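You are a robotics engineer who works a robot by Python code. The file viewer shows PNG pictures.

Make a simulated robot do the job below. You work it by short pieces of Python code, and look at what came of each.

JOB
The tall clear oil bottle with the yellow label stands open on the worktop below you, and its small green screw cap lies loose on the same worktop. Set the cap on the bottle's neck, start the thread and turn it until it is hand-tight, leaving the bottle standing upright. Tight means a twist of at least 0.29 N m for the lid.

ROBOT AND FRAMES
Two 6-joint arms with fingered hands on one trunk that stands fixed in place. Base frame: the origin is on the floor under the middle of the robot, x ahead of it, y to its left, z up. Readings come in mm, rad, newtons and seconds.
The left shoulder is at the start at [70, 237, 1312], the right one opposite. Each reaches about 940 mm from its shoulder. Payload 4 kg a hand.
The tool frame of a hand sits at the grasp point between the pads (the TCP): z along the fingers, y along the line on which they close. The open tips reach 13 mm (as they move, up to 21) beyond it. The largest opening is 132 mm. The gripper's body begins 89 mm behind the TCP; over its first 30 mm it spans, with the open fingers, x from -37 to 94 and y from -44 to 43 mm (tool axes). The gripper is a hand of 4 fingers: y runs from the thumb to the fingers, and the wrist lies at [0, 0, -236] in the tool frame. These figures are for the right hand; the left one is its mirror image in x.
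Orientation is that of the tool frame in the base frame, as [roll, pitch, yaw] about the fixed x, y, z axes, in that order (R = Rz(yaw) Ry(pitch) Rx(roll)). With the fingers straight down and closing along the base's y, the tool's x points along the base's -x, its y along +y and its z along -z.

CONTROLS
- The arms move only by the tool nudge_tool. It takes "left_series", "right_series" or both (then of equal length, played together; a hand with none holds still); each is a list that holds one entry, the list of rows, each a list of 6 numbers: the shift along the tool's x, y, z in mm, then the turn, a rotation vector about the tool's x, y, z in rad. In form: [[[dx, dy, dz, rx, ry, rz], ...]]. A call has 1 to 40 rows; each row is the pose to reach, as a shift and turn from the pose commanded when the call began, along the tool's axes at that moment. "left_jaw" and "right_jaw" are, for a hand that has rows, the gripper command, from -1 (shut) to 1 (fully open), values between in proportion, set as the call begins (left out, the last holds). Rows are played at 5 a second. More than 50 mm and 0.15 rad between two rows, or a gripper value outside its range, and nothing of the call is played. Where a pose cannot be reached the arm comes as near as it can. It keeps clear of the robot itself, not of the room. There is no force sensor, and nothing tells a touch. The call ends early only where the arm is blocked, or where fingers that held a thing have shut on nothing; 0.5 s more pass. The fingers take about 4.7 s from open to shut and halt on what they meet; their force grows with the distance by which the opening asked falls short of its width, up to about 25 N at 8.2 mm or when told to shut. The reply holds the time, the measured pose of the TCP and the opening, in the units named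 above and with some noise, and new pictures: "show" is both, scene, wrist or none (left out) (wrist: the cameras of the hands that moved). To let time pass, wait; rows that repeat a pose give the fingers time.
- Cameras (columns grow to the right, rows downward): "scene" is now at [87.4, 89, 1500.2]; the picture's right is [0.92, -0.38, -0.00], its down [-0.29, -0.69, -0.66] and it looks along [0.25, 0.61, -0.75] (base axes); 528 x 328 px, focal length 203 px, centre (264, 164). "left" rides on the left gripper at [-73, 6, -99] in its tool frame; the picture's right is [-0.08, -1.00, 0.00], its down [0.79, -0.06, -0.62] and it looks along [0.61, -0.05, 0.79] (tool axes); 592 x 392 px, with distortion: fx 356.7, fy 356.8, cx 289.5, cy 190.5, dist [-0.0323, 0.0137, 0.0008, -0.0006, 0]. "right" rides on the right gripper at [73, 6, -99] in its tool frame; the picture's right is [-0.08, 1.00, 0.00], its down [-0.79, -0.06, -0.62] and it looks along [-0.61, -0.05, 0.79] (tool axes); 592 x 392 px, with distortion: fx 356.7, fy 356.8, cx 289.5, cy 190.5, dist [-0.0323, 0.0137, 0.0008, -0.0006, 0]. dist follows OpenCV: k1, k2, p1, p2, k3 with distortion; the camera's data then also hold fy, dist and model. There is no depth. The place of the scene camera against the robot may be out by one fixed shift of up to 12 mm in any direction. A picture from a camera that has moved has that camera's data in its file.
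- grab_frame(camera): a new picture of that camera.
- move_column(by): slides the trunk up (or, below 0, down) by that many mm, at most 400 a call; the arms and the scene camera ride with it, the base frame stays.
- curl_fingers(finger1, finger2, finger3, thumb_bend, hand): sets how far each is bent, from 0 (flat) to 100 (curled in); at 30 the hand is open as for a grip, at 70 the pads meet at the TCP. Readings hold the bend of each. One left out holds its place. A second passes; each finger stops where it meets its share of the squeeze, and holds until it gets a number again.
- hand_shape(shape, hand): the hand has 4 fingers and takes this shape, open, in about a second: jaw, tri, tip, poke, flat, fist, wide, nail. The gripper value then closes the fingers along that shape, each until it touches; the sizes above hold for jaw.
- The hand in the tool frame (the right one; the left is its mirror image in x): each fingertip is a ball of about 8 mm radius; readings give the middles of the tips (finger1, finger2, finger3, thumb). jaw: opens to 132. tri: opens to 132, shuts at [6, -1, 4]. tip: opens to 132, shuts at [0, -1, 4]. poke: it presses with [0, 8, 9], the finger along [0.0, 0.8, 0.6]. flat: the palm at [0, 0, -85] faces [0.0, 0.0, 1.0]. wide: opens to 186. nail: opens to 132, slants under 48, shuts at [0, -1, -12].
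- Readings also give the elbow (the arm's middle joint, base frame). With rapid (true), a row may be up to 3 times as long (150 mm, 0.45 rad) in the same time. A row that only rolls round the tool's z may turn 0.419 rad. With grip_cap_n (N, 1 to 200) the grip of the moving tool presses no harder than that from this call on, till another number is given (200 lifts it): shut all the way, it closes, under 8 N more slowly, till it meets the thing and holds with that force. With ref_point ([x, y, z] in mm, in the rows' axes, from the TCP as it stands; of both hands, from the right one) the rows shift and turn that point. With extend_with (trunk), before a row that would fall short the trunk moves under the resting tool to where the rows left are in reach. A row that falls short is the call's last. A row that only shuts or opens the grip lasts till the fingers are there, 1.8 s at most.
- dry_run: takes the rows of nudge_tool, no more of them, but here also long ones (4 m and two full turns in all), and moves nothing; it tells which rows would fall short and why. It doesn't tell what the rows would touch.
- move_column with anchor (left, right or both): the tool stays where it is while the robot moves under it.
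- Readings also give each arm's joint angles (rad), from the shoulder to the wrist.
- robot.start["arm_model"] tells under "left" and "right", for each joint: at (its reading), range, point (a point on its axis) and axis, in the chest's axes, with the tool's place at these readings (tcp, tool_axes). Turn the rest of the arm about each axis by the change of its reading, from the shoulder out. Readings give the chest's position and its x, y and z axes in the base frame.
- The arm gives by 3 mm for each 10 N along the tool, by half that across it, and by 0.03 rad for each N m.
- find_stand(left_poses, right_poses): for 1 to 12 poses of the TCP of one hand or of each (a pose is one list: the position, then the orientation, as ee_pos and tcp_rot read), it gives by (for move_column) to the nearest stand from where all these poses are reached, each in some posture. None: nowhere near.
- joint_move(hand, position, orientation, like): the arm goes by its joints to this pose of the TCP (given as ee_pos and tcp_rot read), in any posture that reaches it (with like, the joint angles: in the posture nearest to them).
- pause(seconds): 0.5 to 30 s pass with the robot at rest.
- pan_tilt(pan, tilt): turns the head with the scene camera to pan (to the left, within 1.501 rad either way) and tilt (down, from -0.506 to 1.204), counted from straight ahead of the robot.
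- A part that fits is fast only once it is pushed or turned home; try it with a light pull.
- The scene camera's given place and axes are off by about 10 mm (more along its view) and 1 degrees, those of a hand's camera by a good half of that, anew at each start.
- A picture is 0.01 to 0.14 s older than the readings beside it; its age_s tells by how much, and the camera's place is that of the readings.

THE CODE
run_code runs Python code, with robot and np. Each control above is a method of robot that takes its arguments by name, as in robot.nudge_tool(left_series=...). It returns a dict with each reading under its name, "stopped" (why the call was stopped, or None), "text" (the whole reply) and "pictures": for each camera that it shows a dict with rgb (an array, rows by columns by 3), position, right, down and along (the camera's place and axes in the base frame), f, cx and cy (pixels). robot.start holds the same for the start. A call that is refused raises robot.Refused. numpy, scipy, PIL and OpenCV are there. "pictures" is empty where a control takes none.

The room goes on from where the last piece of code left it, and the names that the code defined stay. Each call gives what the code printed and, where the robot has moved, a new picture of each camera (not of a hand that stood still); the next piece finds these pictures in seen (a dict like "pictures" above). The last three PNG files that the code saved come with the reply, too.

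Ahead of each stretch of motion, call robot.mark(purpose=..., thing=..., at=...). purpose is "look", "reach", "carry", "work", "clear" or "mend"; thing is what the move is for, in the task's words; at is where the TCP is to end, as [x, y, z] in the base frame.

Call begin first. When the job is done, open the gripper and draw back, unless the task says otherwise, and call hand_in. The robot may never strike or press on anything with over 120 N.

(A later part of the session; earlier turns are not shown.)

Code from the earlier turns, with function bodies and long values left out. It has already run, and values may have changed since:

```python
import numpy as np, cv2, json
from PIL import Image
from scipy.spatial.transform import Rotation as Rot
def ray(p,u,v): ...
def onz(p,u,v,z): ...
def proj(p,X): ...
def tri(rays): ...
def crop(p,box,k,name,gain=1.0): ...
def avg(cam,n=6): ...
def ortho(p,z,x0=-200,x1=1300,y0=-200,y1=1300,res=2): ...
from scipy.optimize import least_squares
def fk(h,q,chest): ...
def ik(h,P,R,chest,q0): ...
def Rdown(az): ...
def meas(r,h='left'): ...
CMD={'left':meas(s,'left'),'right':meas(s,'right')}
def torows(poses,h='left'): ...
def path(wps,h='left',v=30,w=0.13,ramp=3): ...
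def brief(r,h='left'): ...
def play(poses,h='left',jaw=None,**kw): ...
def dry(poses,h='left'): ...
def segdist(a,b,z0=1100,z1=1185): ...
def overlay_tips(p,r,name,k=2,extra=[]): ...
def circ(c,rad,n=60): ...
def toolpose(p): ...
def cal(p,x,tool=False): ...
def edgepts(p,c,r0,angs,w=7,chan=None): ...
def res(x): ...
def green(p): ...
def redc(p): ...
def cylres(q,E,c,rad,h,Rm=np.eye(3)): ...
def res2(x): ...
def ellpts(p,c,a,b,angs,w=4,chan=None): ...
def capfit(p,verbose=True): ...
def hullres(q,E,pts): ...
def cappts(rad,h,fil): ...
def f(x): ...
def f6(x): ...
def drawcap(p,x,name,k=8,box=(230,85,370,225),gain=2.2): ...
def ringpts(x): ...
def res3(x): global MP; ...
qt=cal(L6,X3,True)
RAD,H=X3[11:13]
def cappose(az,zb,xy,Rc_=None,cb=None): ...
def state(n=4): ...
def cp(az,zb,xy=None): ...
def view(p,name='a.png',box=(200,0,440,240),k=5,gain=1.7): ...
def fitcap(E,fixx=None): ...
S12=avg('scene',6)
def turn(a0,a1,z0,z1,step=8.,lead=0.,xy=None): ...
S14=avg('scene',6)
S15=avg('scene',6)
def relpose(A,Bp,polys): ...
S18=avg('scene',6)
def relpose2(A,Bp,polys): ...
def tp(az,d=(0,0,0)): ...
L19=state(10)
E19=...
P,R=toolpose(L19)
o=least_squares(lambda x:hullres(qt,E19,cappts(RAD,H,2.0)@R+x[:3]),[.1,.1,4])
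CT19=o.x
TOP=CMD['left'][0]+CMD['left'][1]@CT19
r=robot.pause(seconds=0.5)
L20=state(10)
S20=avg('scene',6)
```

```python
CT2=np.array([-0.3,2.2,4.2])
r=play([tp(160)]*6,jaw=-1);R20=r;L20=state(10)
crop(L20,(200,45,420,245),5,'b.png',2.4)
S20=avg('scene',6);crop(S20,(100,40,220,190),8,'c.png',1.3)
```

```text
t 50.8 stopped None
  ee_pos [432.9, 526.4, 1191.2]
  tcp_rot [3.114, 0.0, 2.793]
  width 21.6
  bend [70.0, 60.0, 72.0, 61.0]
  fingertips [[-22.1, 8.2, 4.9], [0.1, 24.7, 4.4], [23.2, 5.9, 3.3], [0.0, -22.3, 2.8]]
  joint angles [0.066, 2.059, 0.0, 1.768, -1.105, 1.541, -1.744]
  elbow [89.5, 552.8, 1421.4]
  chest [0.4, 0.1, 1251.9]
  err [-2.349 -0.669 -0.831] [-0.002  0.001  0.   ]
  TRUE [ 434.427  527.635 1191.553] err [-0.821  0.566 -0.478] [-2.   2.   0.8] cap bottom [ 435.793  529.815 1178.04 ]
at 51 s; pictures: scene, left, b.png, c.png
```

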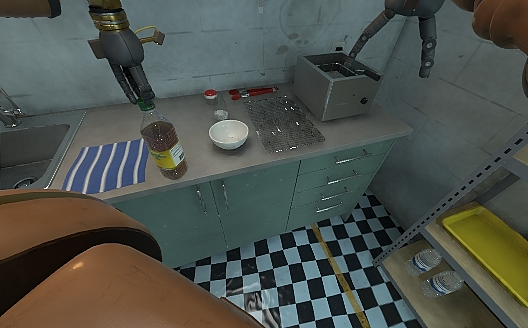

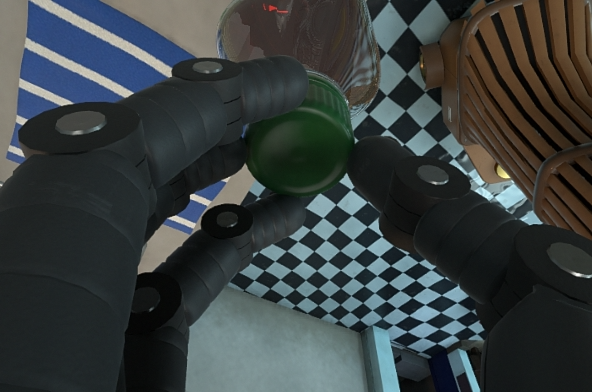

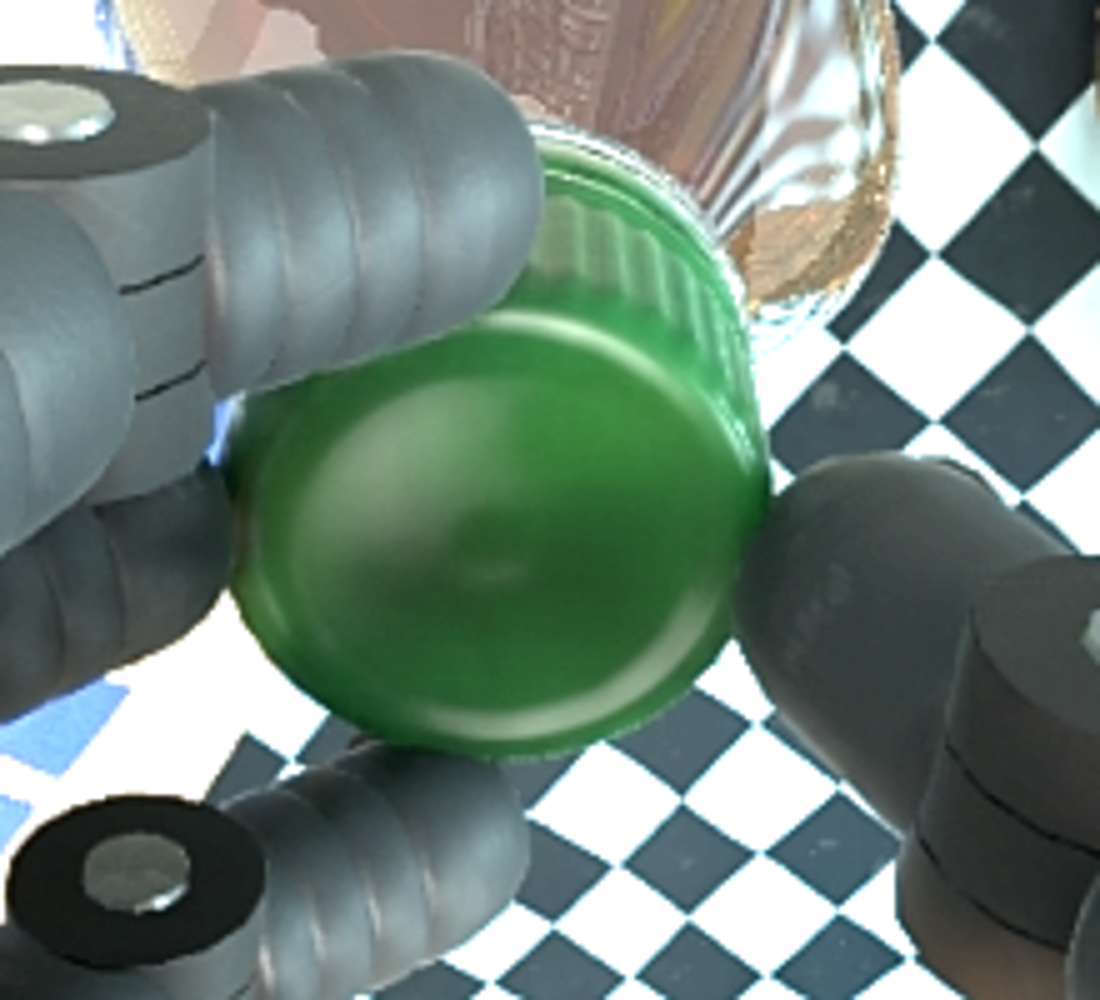

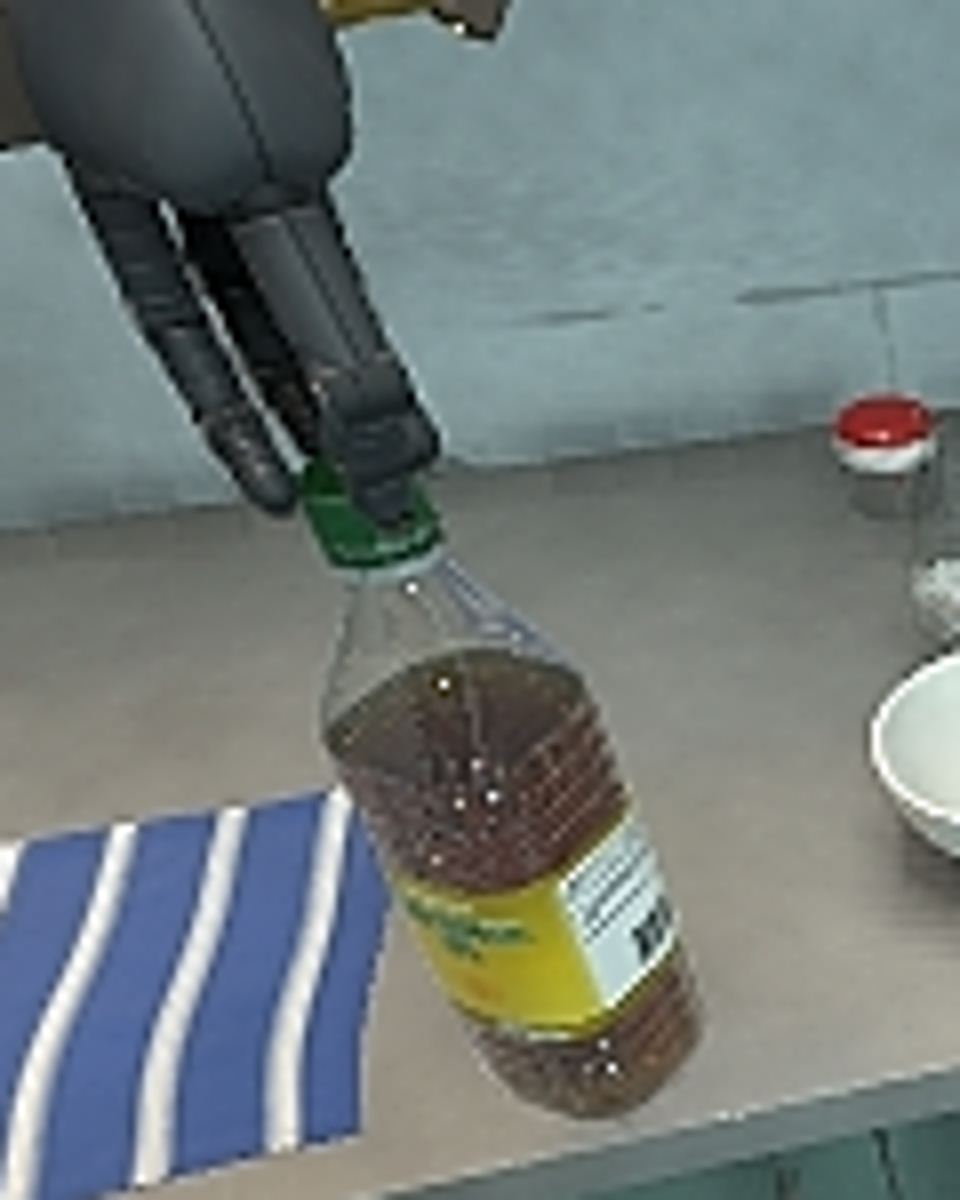

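```python
robot.mark(purpose="work",thing="small green screw cap",at=[434,528,1189])
D=np.array([2.0,1.7,-16.])
r=play([tp(160,D*u) for u in(.12,.35,.6,.85,1)]);R21=r;L21=state(10);print(r['chest axes'])
crop(L21,(200,45,420,245),5,'b.png',2.4)
S21=avg('scene',6);crop(S21,(100,40,220,190),8,'c.png',1.3)
pl3=[([(235,280),(310,235),(365,215),(385,255),(430,290),(415,315),(350,322)],0),([(388,10),(415,10),(415,100),(440,145),(390,125)],0),([(32,15),(120,50),(100,85),(25,100)],912)]
relpose2(L20,L21,pl3)
```

```text
t 52.3 stopped None
  ee_pos [433.8, 527.4, 1185.1]
  tcp_rot [3.103, 0.001, 2.796]
  width 20.7
  bend [76.0, 55.0, 77.0, 63.0]
  fingertips [[-22.9, -4.9, -1.8], [-0.4, 32.6, 4.3], [22.8, -5.8, -1.4], [-0.2, -15.1, -0.2]]
  joint angles [0.063, 2.04, 0.0, 1.778, -1.134, 1.532, -1.731]
  elbow [90.0, 554.2, 1416.5]
  chest [-1.8, -2.7, 1252.4]
  err [-3.449 -1.369  9.069] [ 0.008 -0.004  0.003]
  TRUE [ 433.671  525.923 1184.03 ] err [-3.578 -2.846  7.999] [ 8.4 -6.   2.8] cap bottom [ 435.14   528.247 1170.552]
[[1.0, -0.0001, 0.0013], [0.0001, 1.0, 0.0018], [-0.0013, -0.0018, 1.0]]
dP [-0.227 -0.114 -6.908] dR mrad [10.01 -6.05  1.63] sd [0.1  0.04 0.06] 0.33
at 52 s; pictures: scene, left, b.png, c.png
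```

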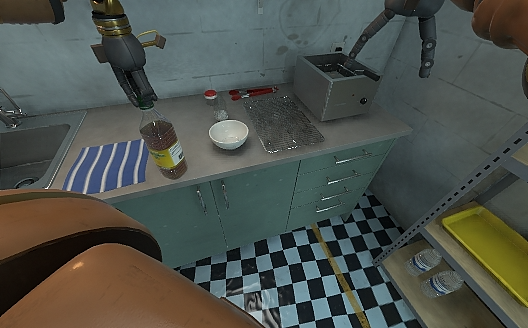

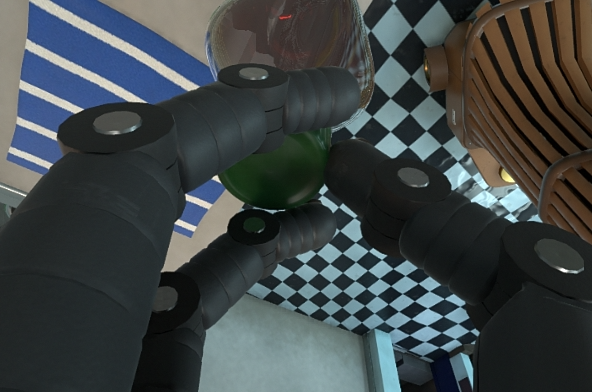

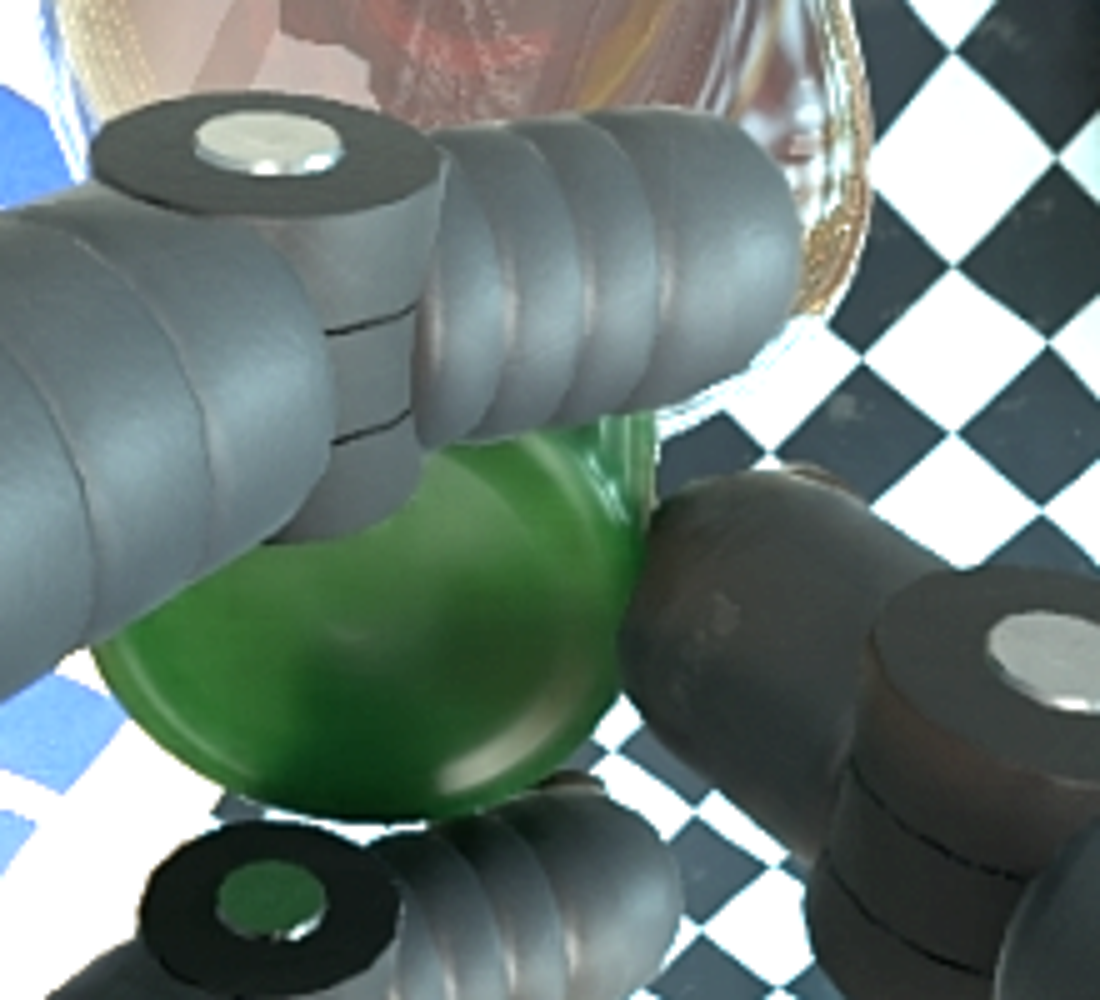

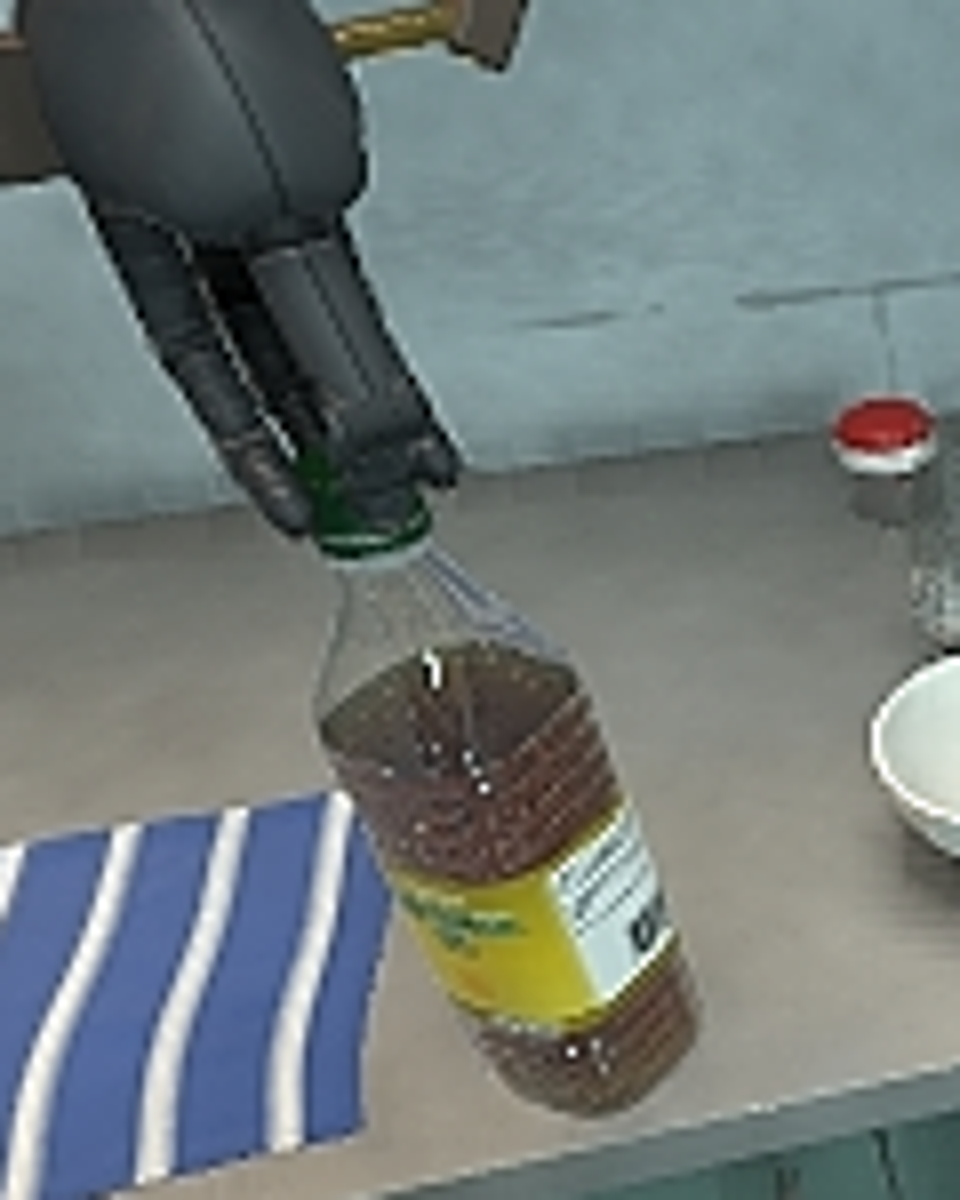

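```python
E21=np.array([(92,655),(120,705),(175,755),(260,800),(370,822),(470,812),(560,765),(612,700),(655,500)])/5+[200,45]-.5
E20=np.array([(228,580),(262,660),(330,720),(500,760),(590,745),(680,695),(728,640),(770,490),(222,470)])/5+[200,45]-.5
for p,E in((L20,E20),(L21,E21)):
    P,R=toolpose(p)
    for tl in(0,.03):
        o=least_squares(lambda x:hullres(qt,E,cappts(RAD,H,2.0)@R@Rot.from_rotvec([tl,0,0]).as_matrix().T+x[:3]),[.1,5,2]);print(o.x,np.abs(o.fun).max().round(1),P+R@o.x)
```

```text
[0.067 2.099 5.169] 0.8 [ 435.123  529.765 1186.443]
[0.065 2.28  5.203] 1.1 [ 435.187  529.936 1186.415]
[-1.004 10.12  -3.067] 1.5 [ 437.997  534.983 1187.501]
[-1.096 10.427 -3.169] 1.3 [ 438.186  535.236 1187.616]
at 52 s; pictures: none, as the robot has not moved
```

```python
pp=[]
c0=CT2.copy()
for u in(.15,.45,.8,1):
    CT2=c0+u*np.array([-1.1,8.1,0]);pp.append(tp(160,D))
pp+=[tp(a,D+[0,0,-1]) for a in(157,152,147,142,138)]
r=play(pp);R22=r;L22=state(10);print(r['chest axes'])
crop(L22,(200,45,420,245),5,'b.png',2.4)
S22=avg('scene',6);crop(S22,(100,40,220,190),8,'c.png',1.3)
```

```text
t 54.5 stopped None
  ee_pos [426.2, 523.3, 1183.4]
  tcp_rot [3.098, -0.005, 2.421]
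  width 19.8
  bend [76.0, 54.0, 78.0, 64.0]
  fingertips [[-22.9, -4.9, -1.8], [-0.4, 33.8, 4.6], [23.0, -7.5, -2.2], [-0.3, -13.8, -0.6]]
  joint angles [0.127, 1.972, 0.0, 1.819, -1.192, 1.583, -2.065]
  elbow [82.9, 569.4, 1391.2]
  chest [-1.7, -2.5, 1252.3]
  err [-4.112 -0.744  8.612] [ 0.013 -0.005  0.012]
  TRUE [ 426.982  523.509 1181.801] err [-3.33  -0.535  7.012] [14.  -5.6 10.9] cap bottom [ 429.159  525.245 1168.329]
[[1.0, -0.0001, 0.0012], [0.0001, 1.0, 0.0017], [-0.0012, -0.0017, 1.0]]
at 55 s; pictures: scene, left, b.png, c.png
```

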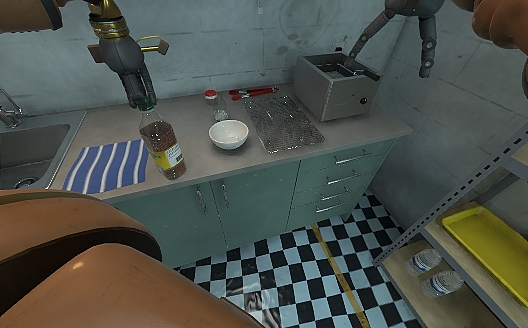

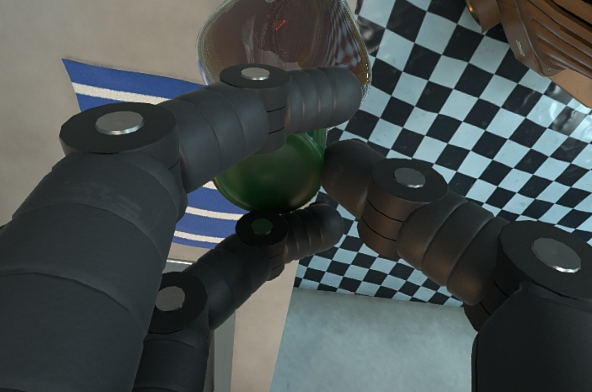

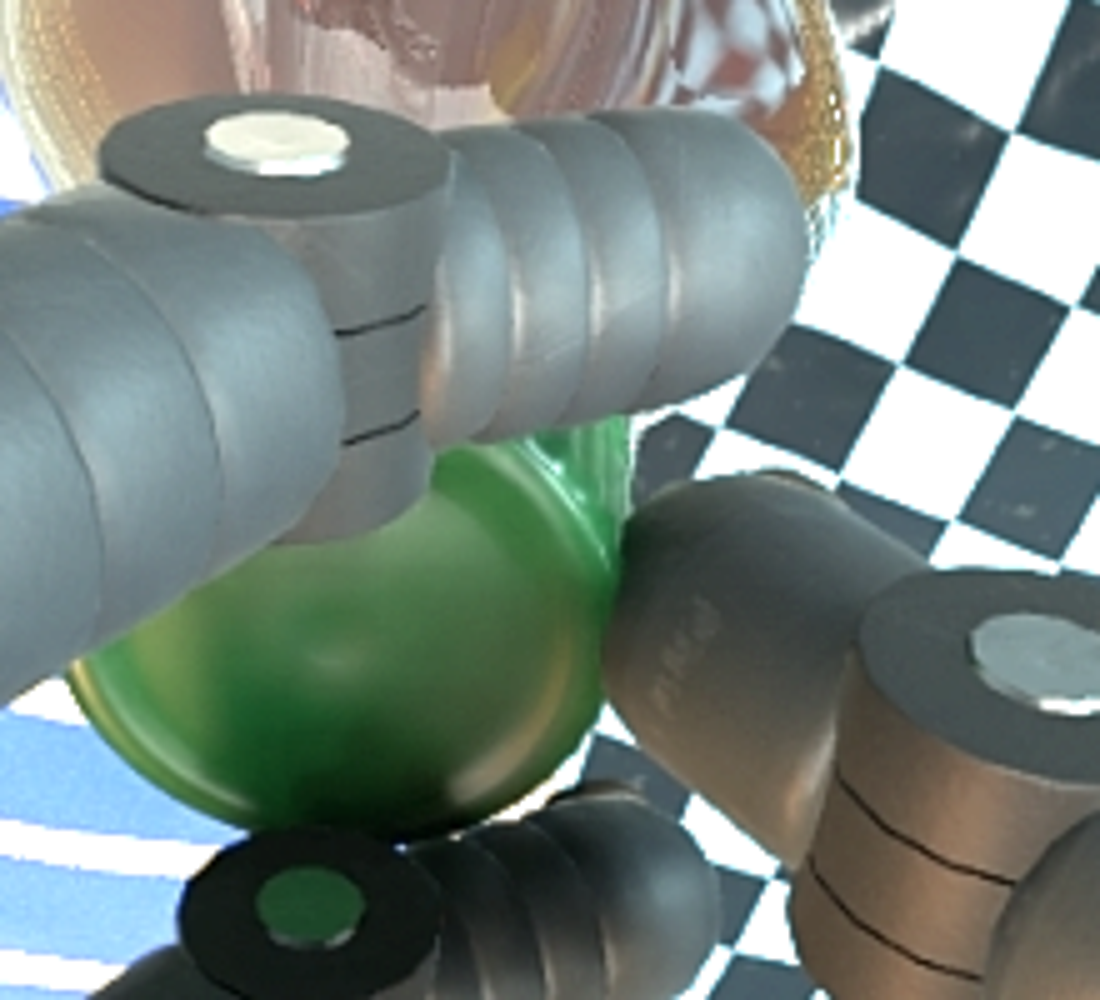

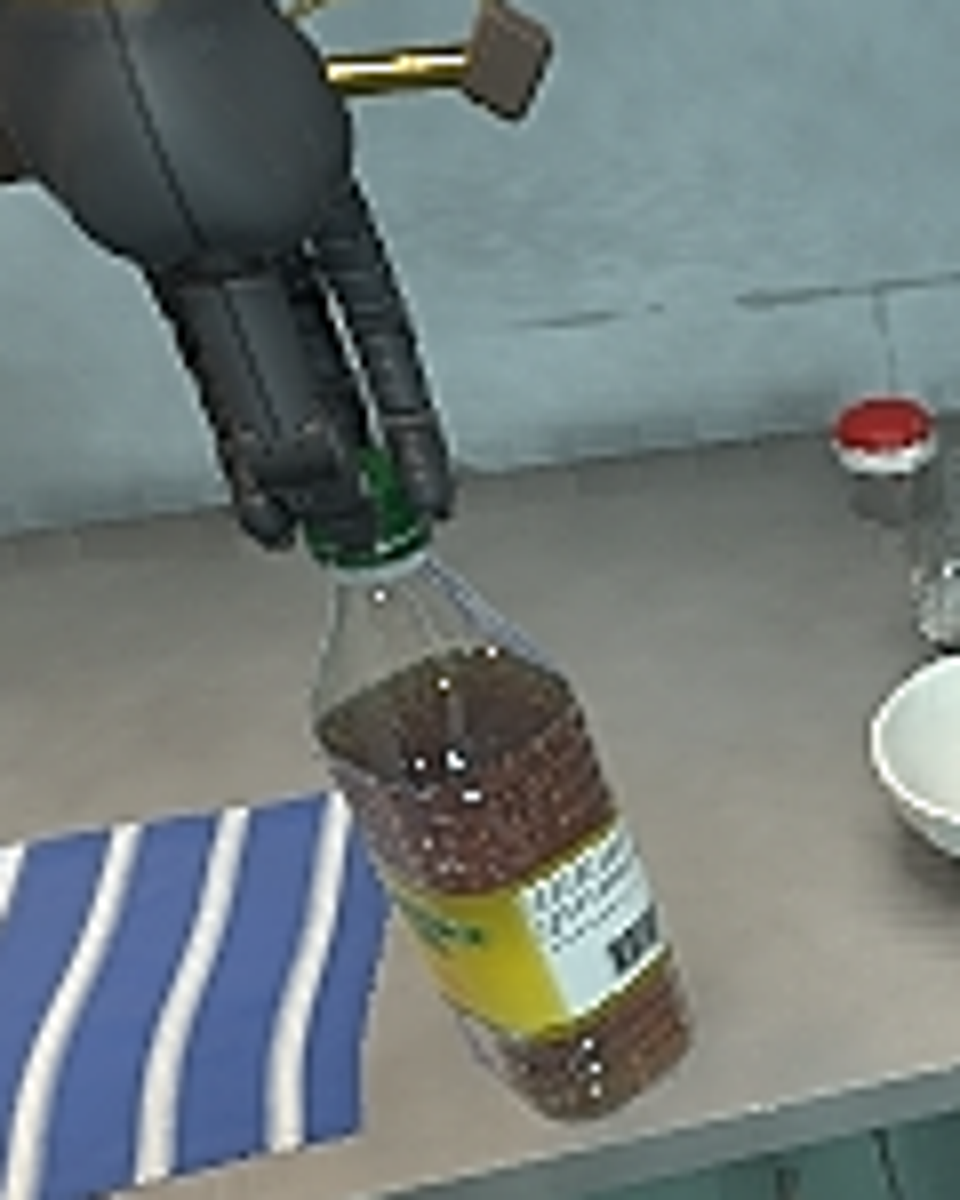

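```python
def rsq(hw,rc,n=400):
    pts=[];nr=[]
    for k in range(4):
        Rk=np.array([[np.cos(k*np.pi/2),-np.sin(k*np.pi/2)],[np.sin(k*np.pi/2),np.cos(k*np.pi/2)]])
        for y in np.arange(-(hw-rc),hw-rc,1.):pts.append(Rk@[hw,y]);nr.append(Rk@[1,0])
        for a in np.arange(0,np.pi/2,1/rc):pts.append(Rk@[hw-rc+rc*np.cos(a),hw-rc+rc*np.sin(a)]);nr.append(Rk@[np.cos(a),np.sin(a)])
    return np.array(pts),np.array(nr)
def ang(p,a,b,z=1030):
    A=onz(p,*(np.array(a)/8+[100,40]-.5),z);B_=onz(p,*(np.array(b)/8+[100,40]-.5),z);d=B_-A;return np.degrees(np.arctan2(d[1],d[0])).round(1),np.linalg.norm(d).round(0)
print(ang(S12,(520,892),(610,832)),ang(S14,(480,899),(590,855)),ang(S15,(410,876),(490,890)),ang(S15,(580,862),(622,815)),ang(S22,(530,888),(610,832)))
ims=[]
for p in(S12,S14,S15,S18,S21,S22):
    q=dict(p);q['rgb']=np.clip(p['rgb']*1.4,0,255).astype(np.uint8);q['cx']=p['cx']-1;q['cy']=p['cy']-2.3
    ims.append(ortho(q,1025,360,500,450,590,.3))
Image.fromarray(np.vstack([np.hstack(ims[:3]),np.hstack(ims[3:])])).save('a.png')
```

```text
(np.float64(-7.8), np.float64(42.0)) (np.float64(-27.2), np.float64(42.0)) (np.float64(-77.6), np.float64(35.0)) (np.float64(10.7), np.float64(30.0)) (np.float64(-5.9), np.float64(39.0))
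at 55 s; pictures: a.png
```

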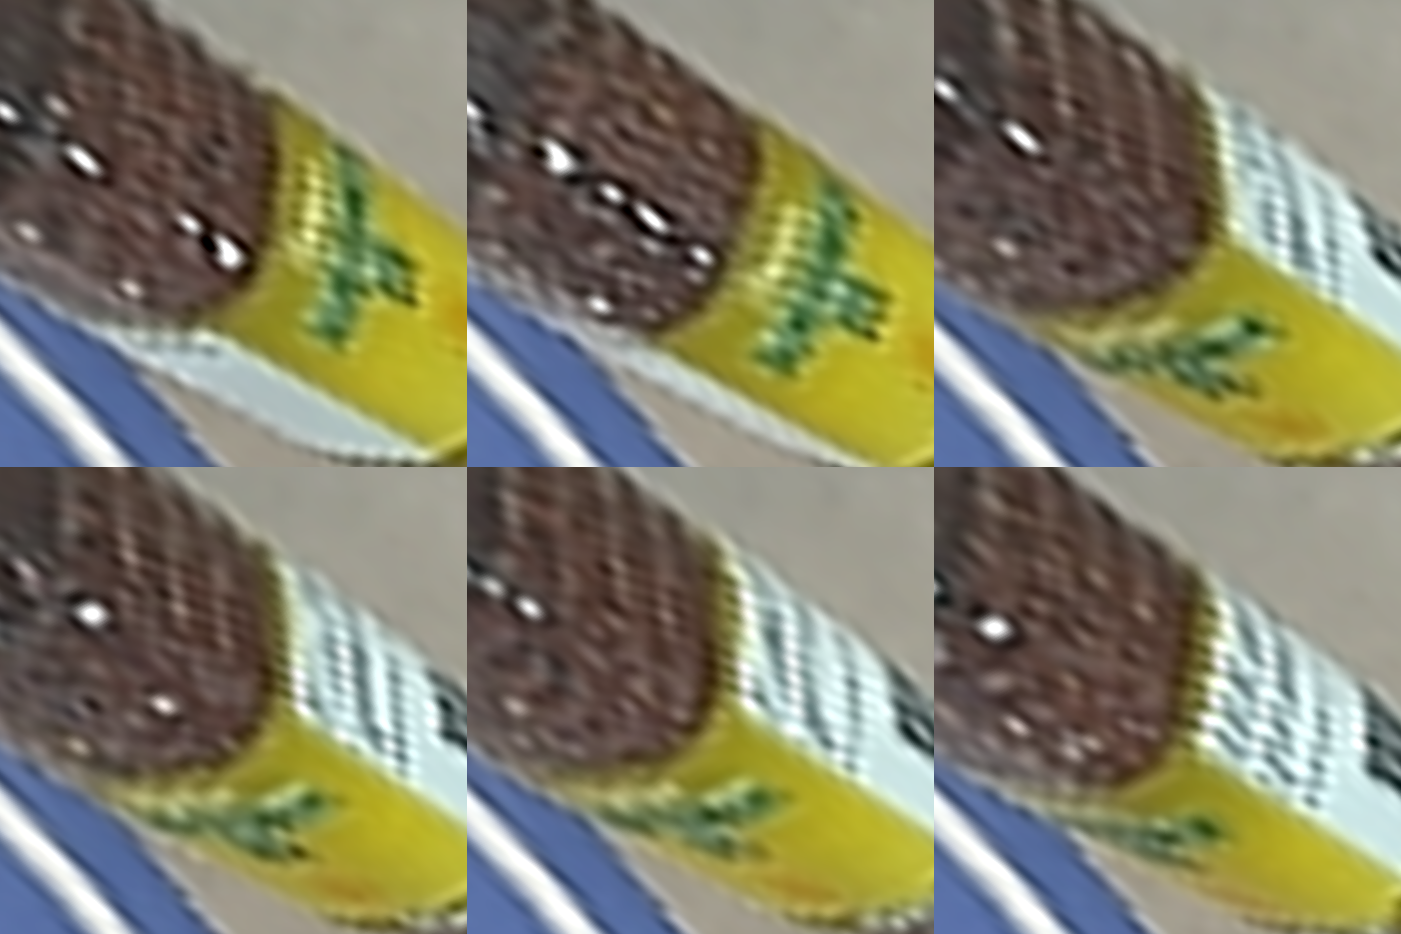

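```python
c0=CT2.copy();D0=D+[0,0,-1];dD=np.array([0.5,0.4,-5.5]);pp=[]
for u,a in((.3,137.5),(.7,135),(1,131),(1,125),(1,119),(1,114),(1,111)):
    CT2=c0+u*np.array([0,2.5,0]);pp.append(tp(a,D0+u*dD))
D=D0+dD
r=play(pp);R23=r;L23=state(10);print(r['chest axes'])
crop(L23,(200,45,420,245),5,'b.png',2.4)
S23=avg('scene',6);crop(S23,(100,40,220,190),8,'c.png',1.3)
```

```text
t 56.2 stopped None
  ee_pos [422.5, 528.6, 1179.8]
  tcp_rot [3.095, -0.013, 1.955]
  width 19.7
  bend [76.0, 54.0, 79.0, 64.0]
  fingertips [[-22.9, -4.9, -1.8], [-0.4, 34.4, 6.0], [23.3, -10.1, -3.1], [-0.2, -13.9, -1.0]]
  joint angles [0.192, 1.883, 0.0, 1.826, -1.253, 1.649, -2.517]
  elbow [83.9, 578.0, 1365.3]
  chest [-3.0, -1.7, 1252.4]
  err [-3.762  0.672 10.587] [ 0.018 -0.011  0.018]
  TRUE [ 421.072  527.654 1179.002] err [-5.19  -0.275  9.789] [ 13.2 -12.   18.1] cap bottom [ 423.804  528.275 1165.534]
[[1.0, -0.0001, 0.0018], [0.0001, 1.0, 0.0019], [-0.0018, -0.0019, 1.0]]
at 56 s; pictures: scene, left, b.png, c.png
```

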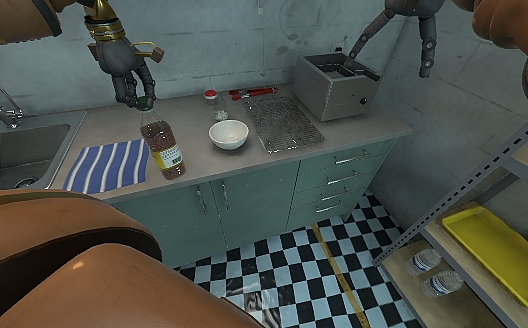

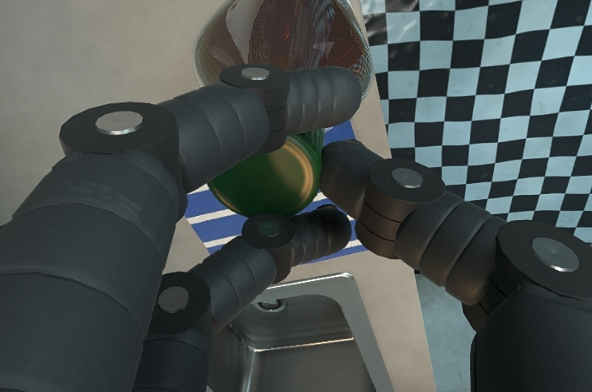

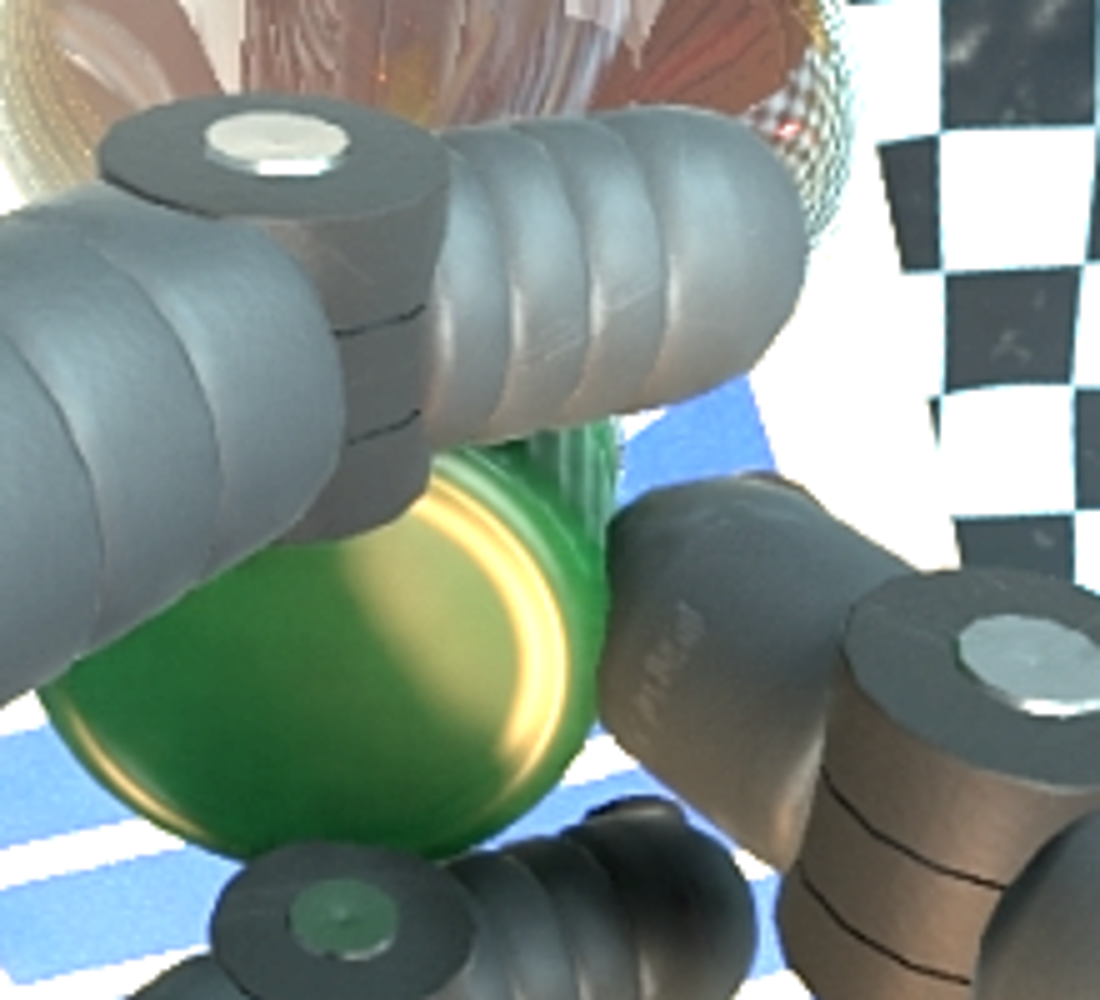

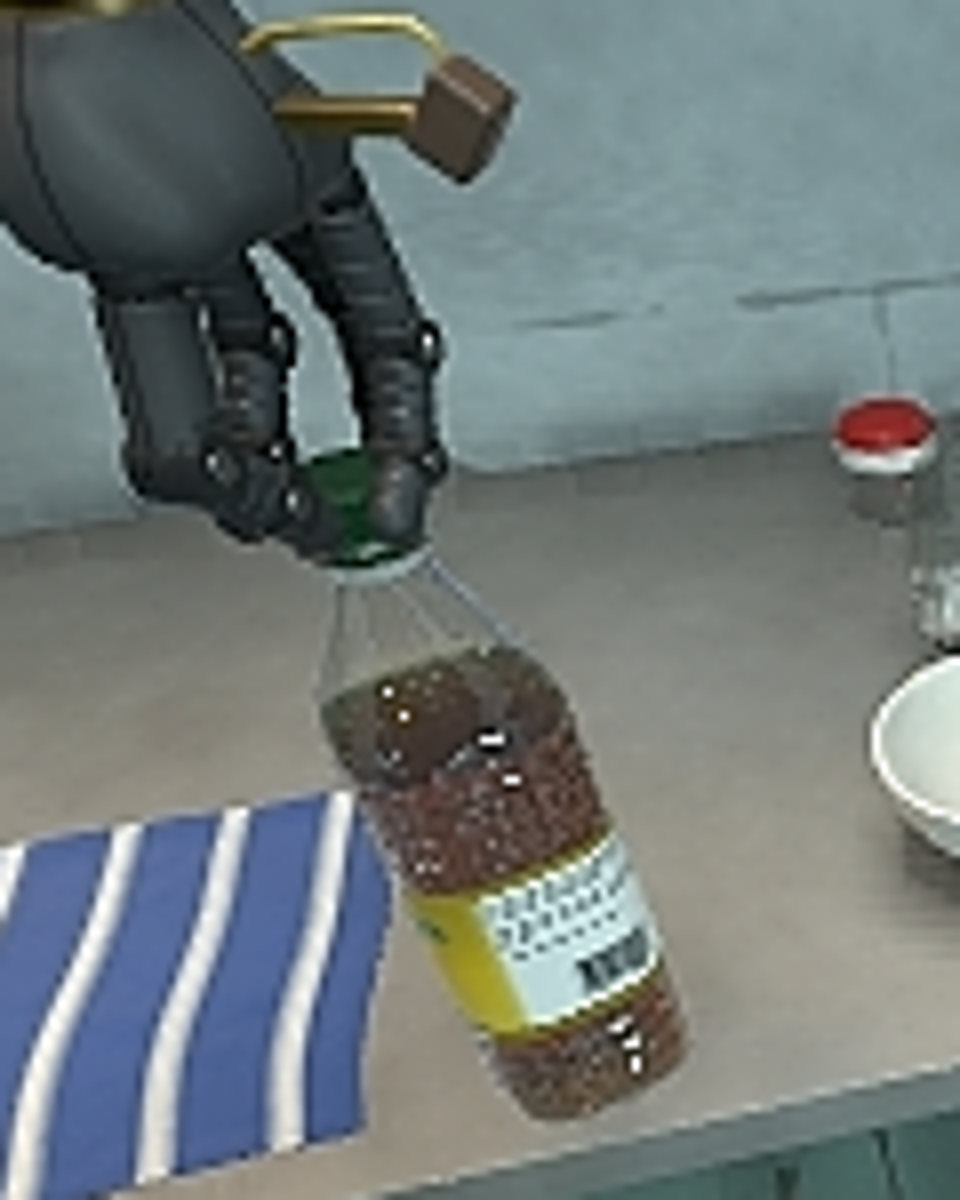

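```python
robot.mark(purpose="work",thing="tall clear oil bottle",at=[434,528,1186])
p0,R0=CMD['left'];d=np.array([-1.5,-1.3,14.0])
r=play([(p0+d*u,R0) for u in(.2,.55,.85,1)]);L24=state(10);print(r['chest axes'])
crop(L24,(200,45,420,245),5,'b.png',2.4)
S24=avg('scene',6);crop(S24,(100,40,220,190),8,'c.png',1.3)
pl4=[([(400,20),(575,20),(575,200),(480,185),(410,135)],0),([(245,288),(345,272),(372,340),(372,380),(235,380)],912),([(192,205),(235,215),(215,245),(195,235)],912)]
relpose2(L23,L24,pl4)
```

```text
t 57.5 stopped None
  ee_pos [424.8, 528.2, 1182.0]
  tcp_rot [3.108, 0.0, 1.943]
  width 17.9
  bend [77.0, 53.0, 78.0, 65.0]
  fingertips [[-23.0, -6.1, -0.8], [-0.4, 34.4, 6.0], [23.1, -9.2, -2.9], [-0.4, -11.6, -1.4]]
  joint angles [0.175, 1.92, 0.0, 1.817, -1.211, 1.63, -2.539]
  elbow [79.4, 574.6, 1379.3]
  chest [0.7, -0.1, 1252.1]
  err [ 0.038  1.572 -1.213] [ 0.001 -0.003  0.006]
  TRUE [ 424.479  525.368 1182.063] err [-0.283 -1.26  -1.15 ] [ 0.2 -3.6  4.3] cap bottom [ 427.106  525.777 1168.567]
[[1.0, 0.0, -0.0002], [0.0, 1.0, -0.0004], [0.0002, 0.0004, 1.0]]
dP [ 1.204 -0.805  1.805] dR mrad [-14.44   8.55 -15.25] sd [0.08 0.05 0.1 ] 0.53
at 57 s; pictures: scene, b.png, c.png
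```

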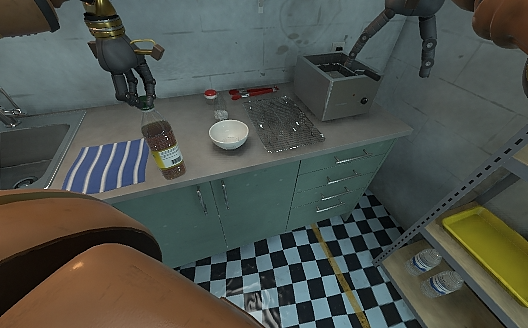

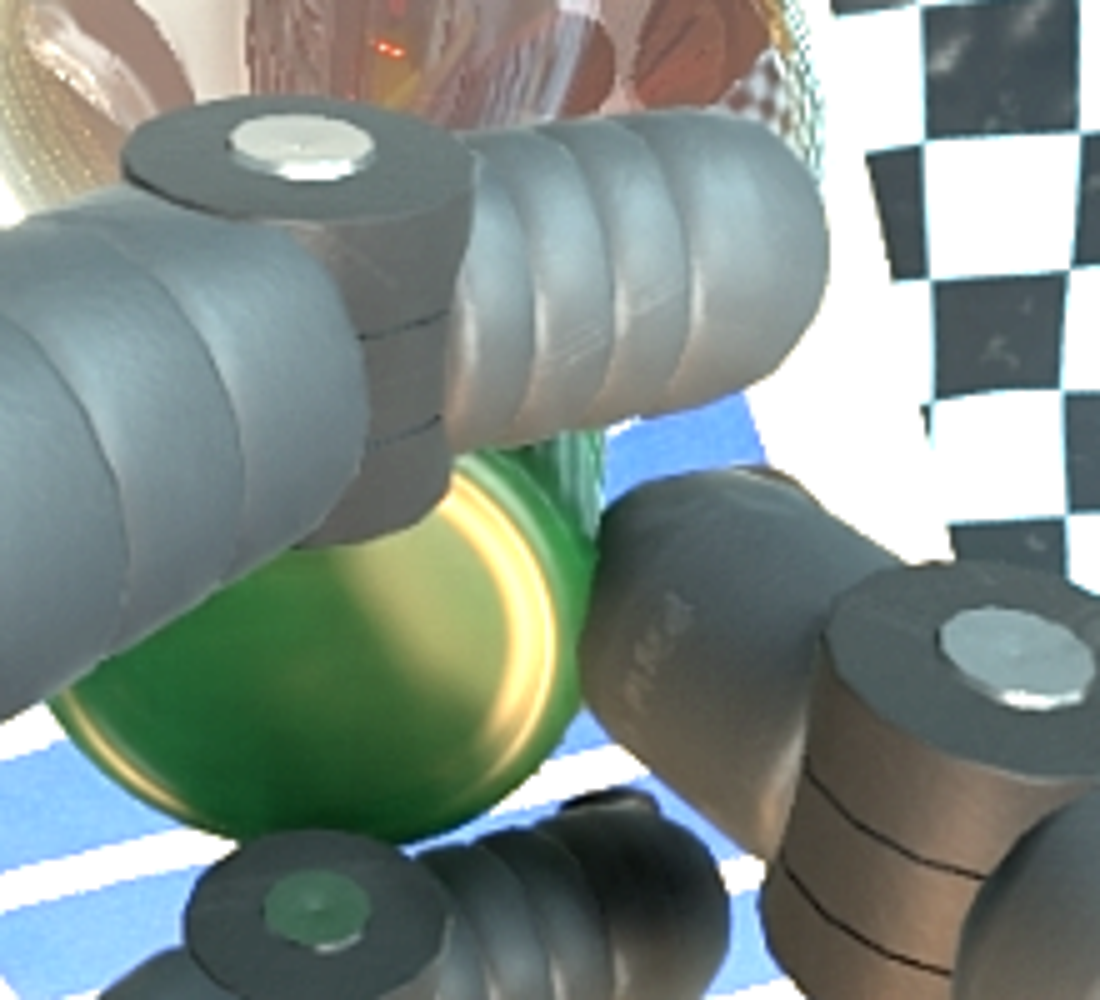

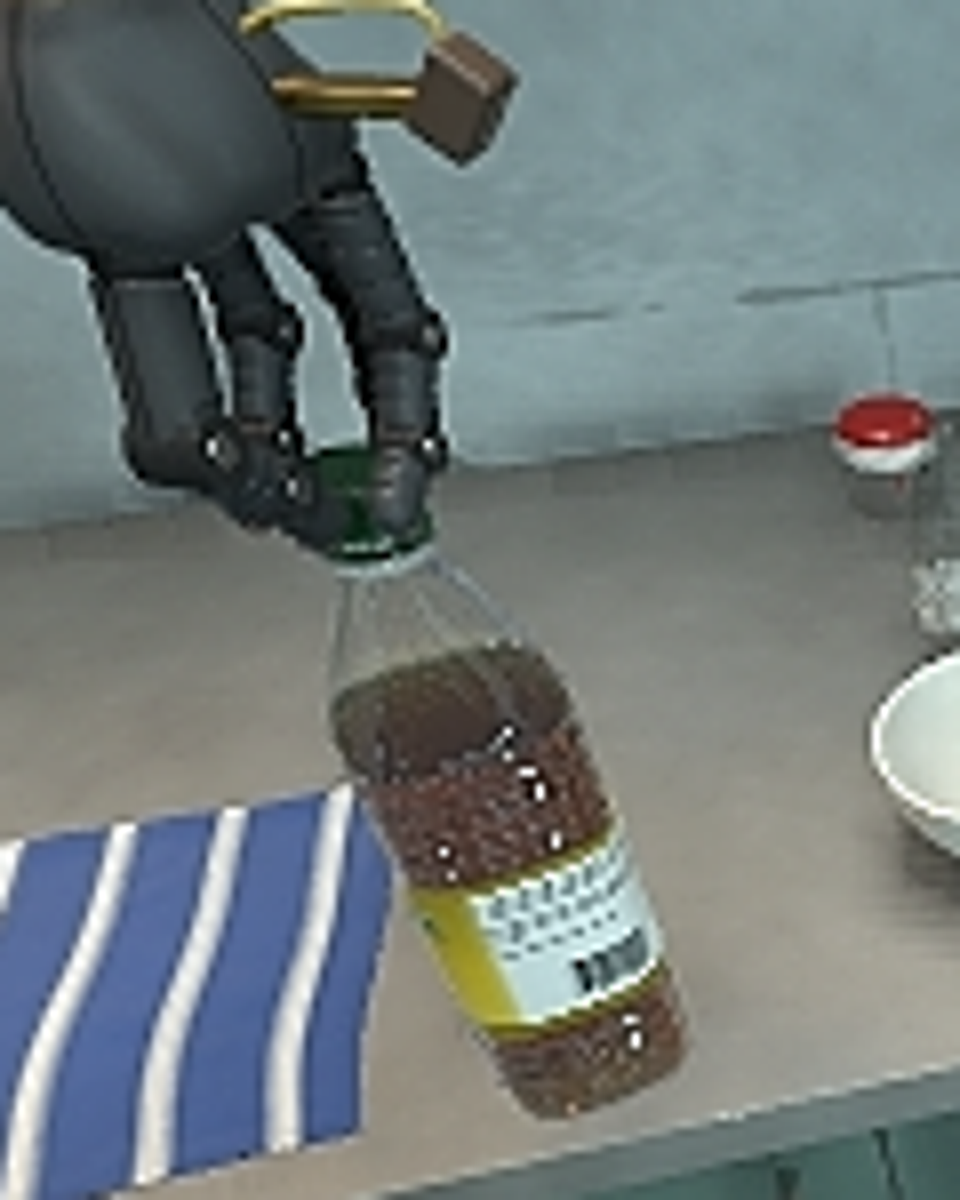

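```python
E24=np.array([(48,705),(80,755),(135,800),(220,835),(400,845),(470,815),(535,770),(580,710),(603,500)])/5+[200,45]-.5
P,R=toolpose(L24)
o=least_squares(lambda x:hullres(qt,E24,cappts(RAD,H,2.0)@R+x[:3]),[.1,12,-4]);print(o.x,np.abs(o.fun).max().round(1),P+R@o.x)
print(ang(S24,(480,888),(590,843)))
CT2=o.x.copy();TOP=CMD['left'][0]+CMD['left'][1]@CT2
n=16;sp=np.ones(n);sp[[0,-1]]=.35;sp[[1,-2]]=.7;t=np.cumsum(sp)/sp.sum()
pp=[tp(111+113*u,np.array([0,0,1.2*min(1,(i+1)/2,(n-1-i)/2)])) for i,u in enumerate(t)]
tx=robot.dry_run(left_series=[torows(pp)])['text'];print(tx)
if 'every row is in reach' in tx:
    robot.mark(purpose="work",thing="tall clear oil bottle",at=[float(v) for v in pp[-1][0].round()])
    r=play(pp);L25=state(8)
    crop(L25,(200,45,420,245),5,'b.png',2.4)
    S25=avg('scene',6);crop(S25,(100,40,220,190),8,'c.png',1.3)
```

```text
[-0.401 13.259 -5.6  ] 0.9 [ 436.798  529.736 1188.104]
(np.float64(-26.2), np.float64(43.0))
every row is in reach
left fingertips at the last pose, as now bent (base frame): [[466.0, 534.0, 1183.0], [421.0, 547.0, 1177.0], [435.0, 499.0, 1185.0], [453.0, 513.0, 1183.0]]
t 61.1 stopped None
  ee_pos [444.8, 522.2, 1182.8]
  tcp_rot [3.108, 0.001, -2.373]
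  width 13.6
  bend [77.0, 53.0, 78.0, 66.0]
  fingertips [[-23.3, -8.2, -1.4], [-0.2, 34.9, 6.6], [23.2, -10.7, -1.9], [0.1, -11.9, 0.0]]
  joint angles [-0.038, 2.147, 0.0, 1.733, -1.026, 1.471, -0.661]
  elbow [105.3, 536.4, 1445.3]
  chest [0.8, -0.5, 1252.2]
  err [-1.123  0.948 -0.413] [0.003 0.002 0.001]
  TRUE [ 445.949  521.334 1182.644] err [ 0.026  0.081 -0.57 ] [ 3.5 -0.6  3. ] cap bottom [ 444.578  523.598 1169.145]
at 61 s; pictures: scene, left, b.png, c.png
```

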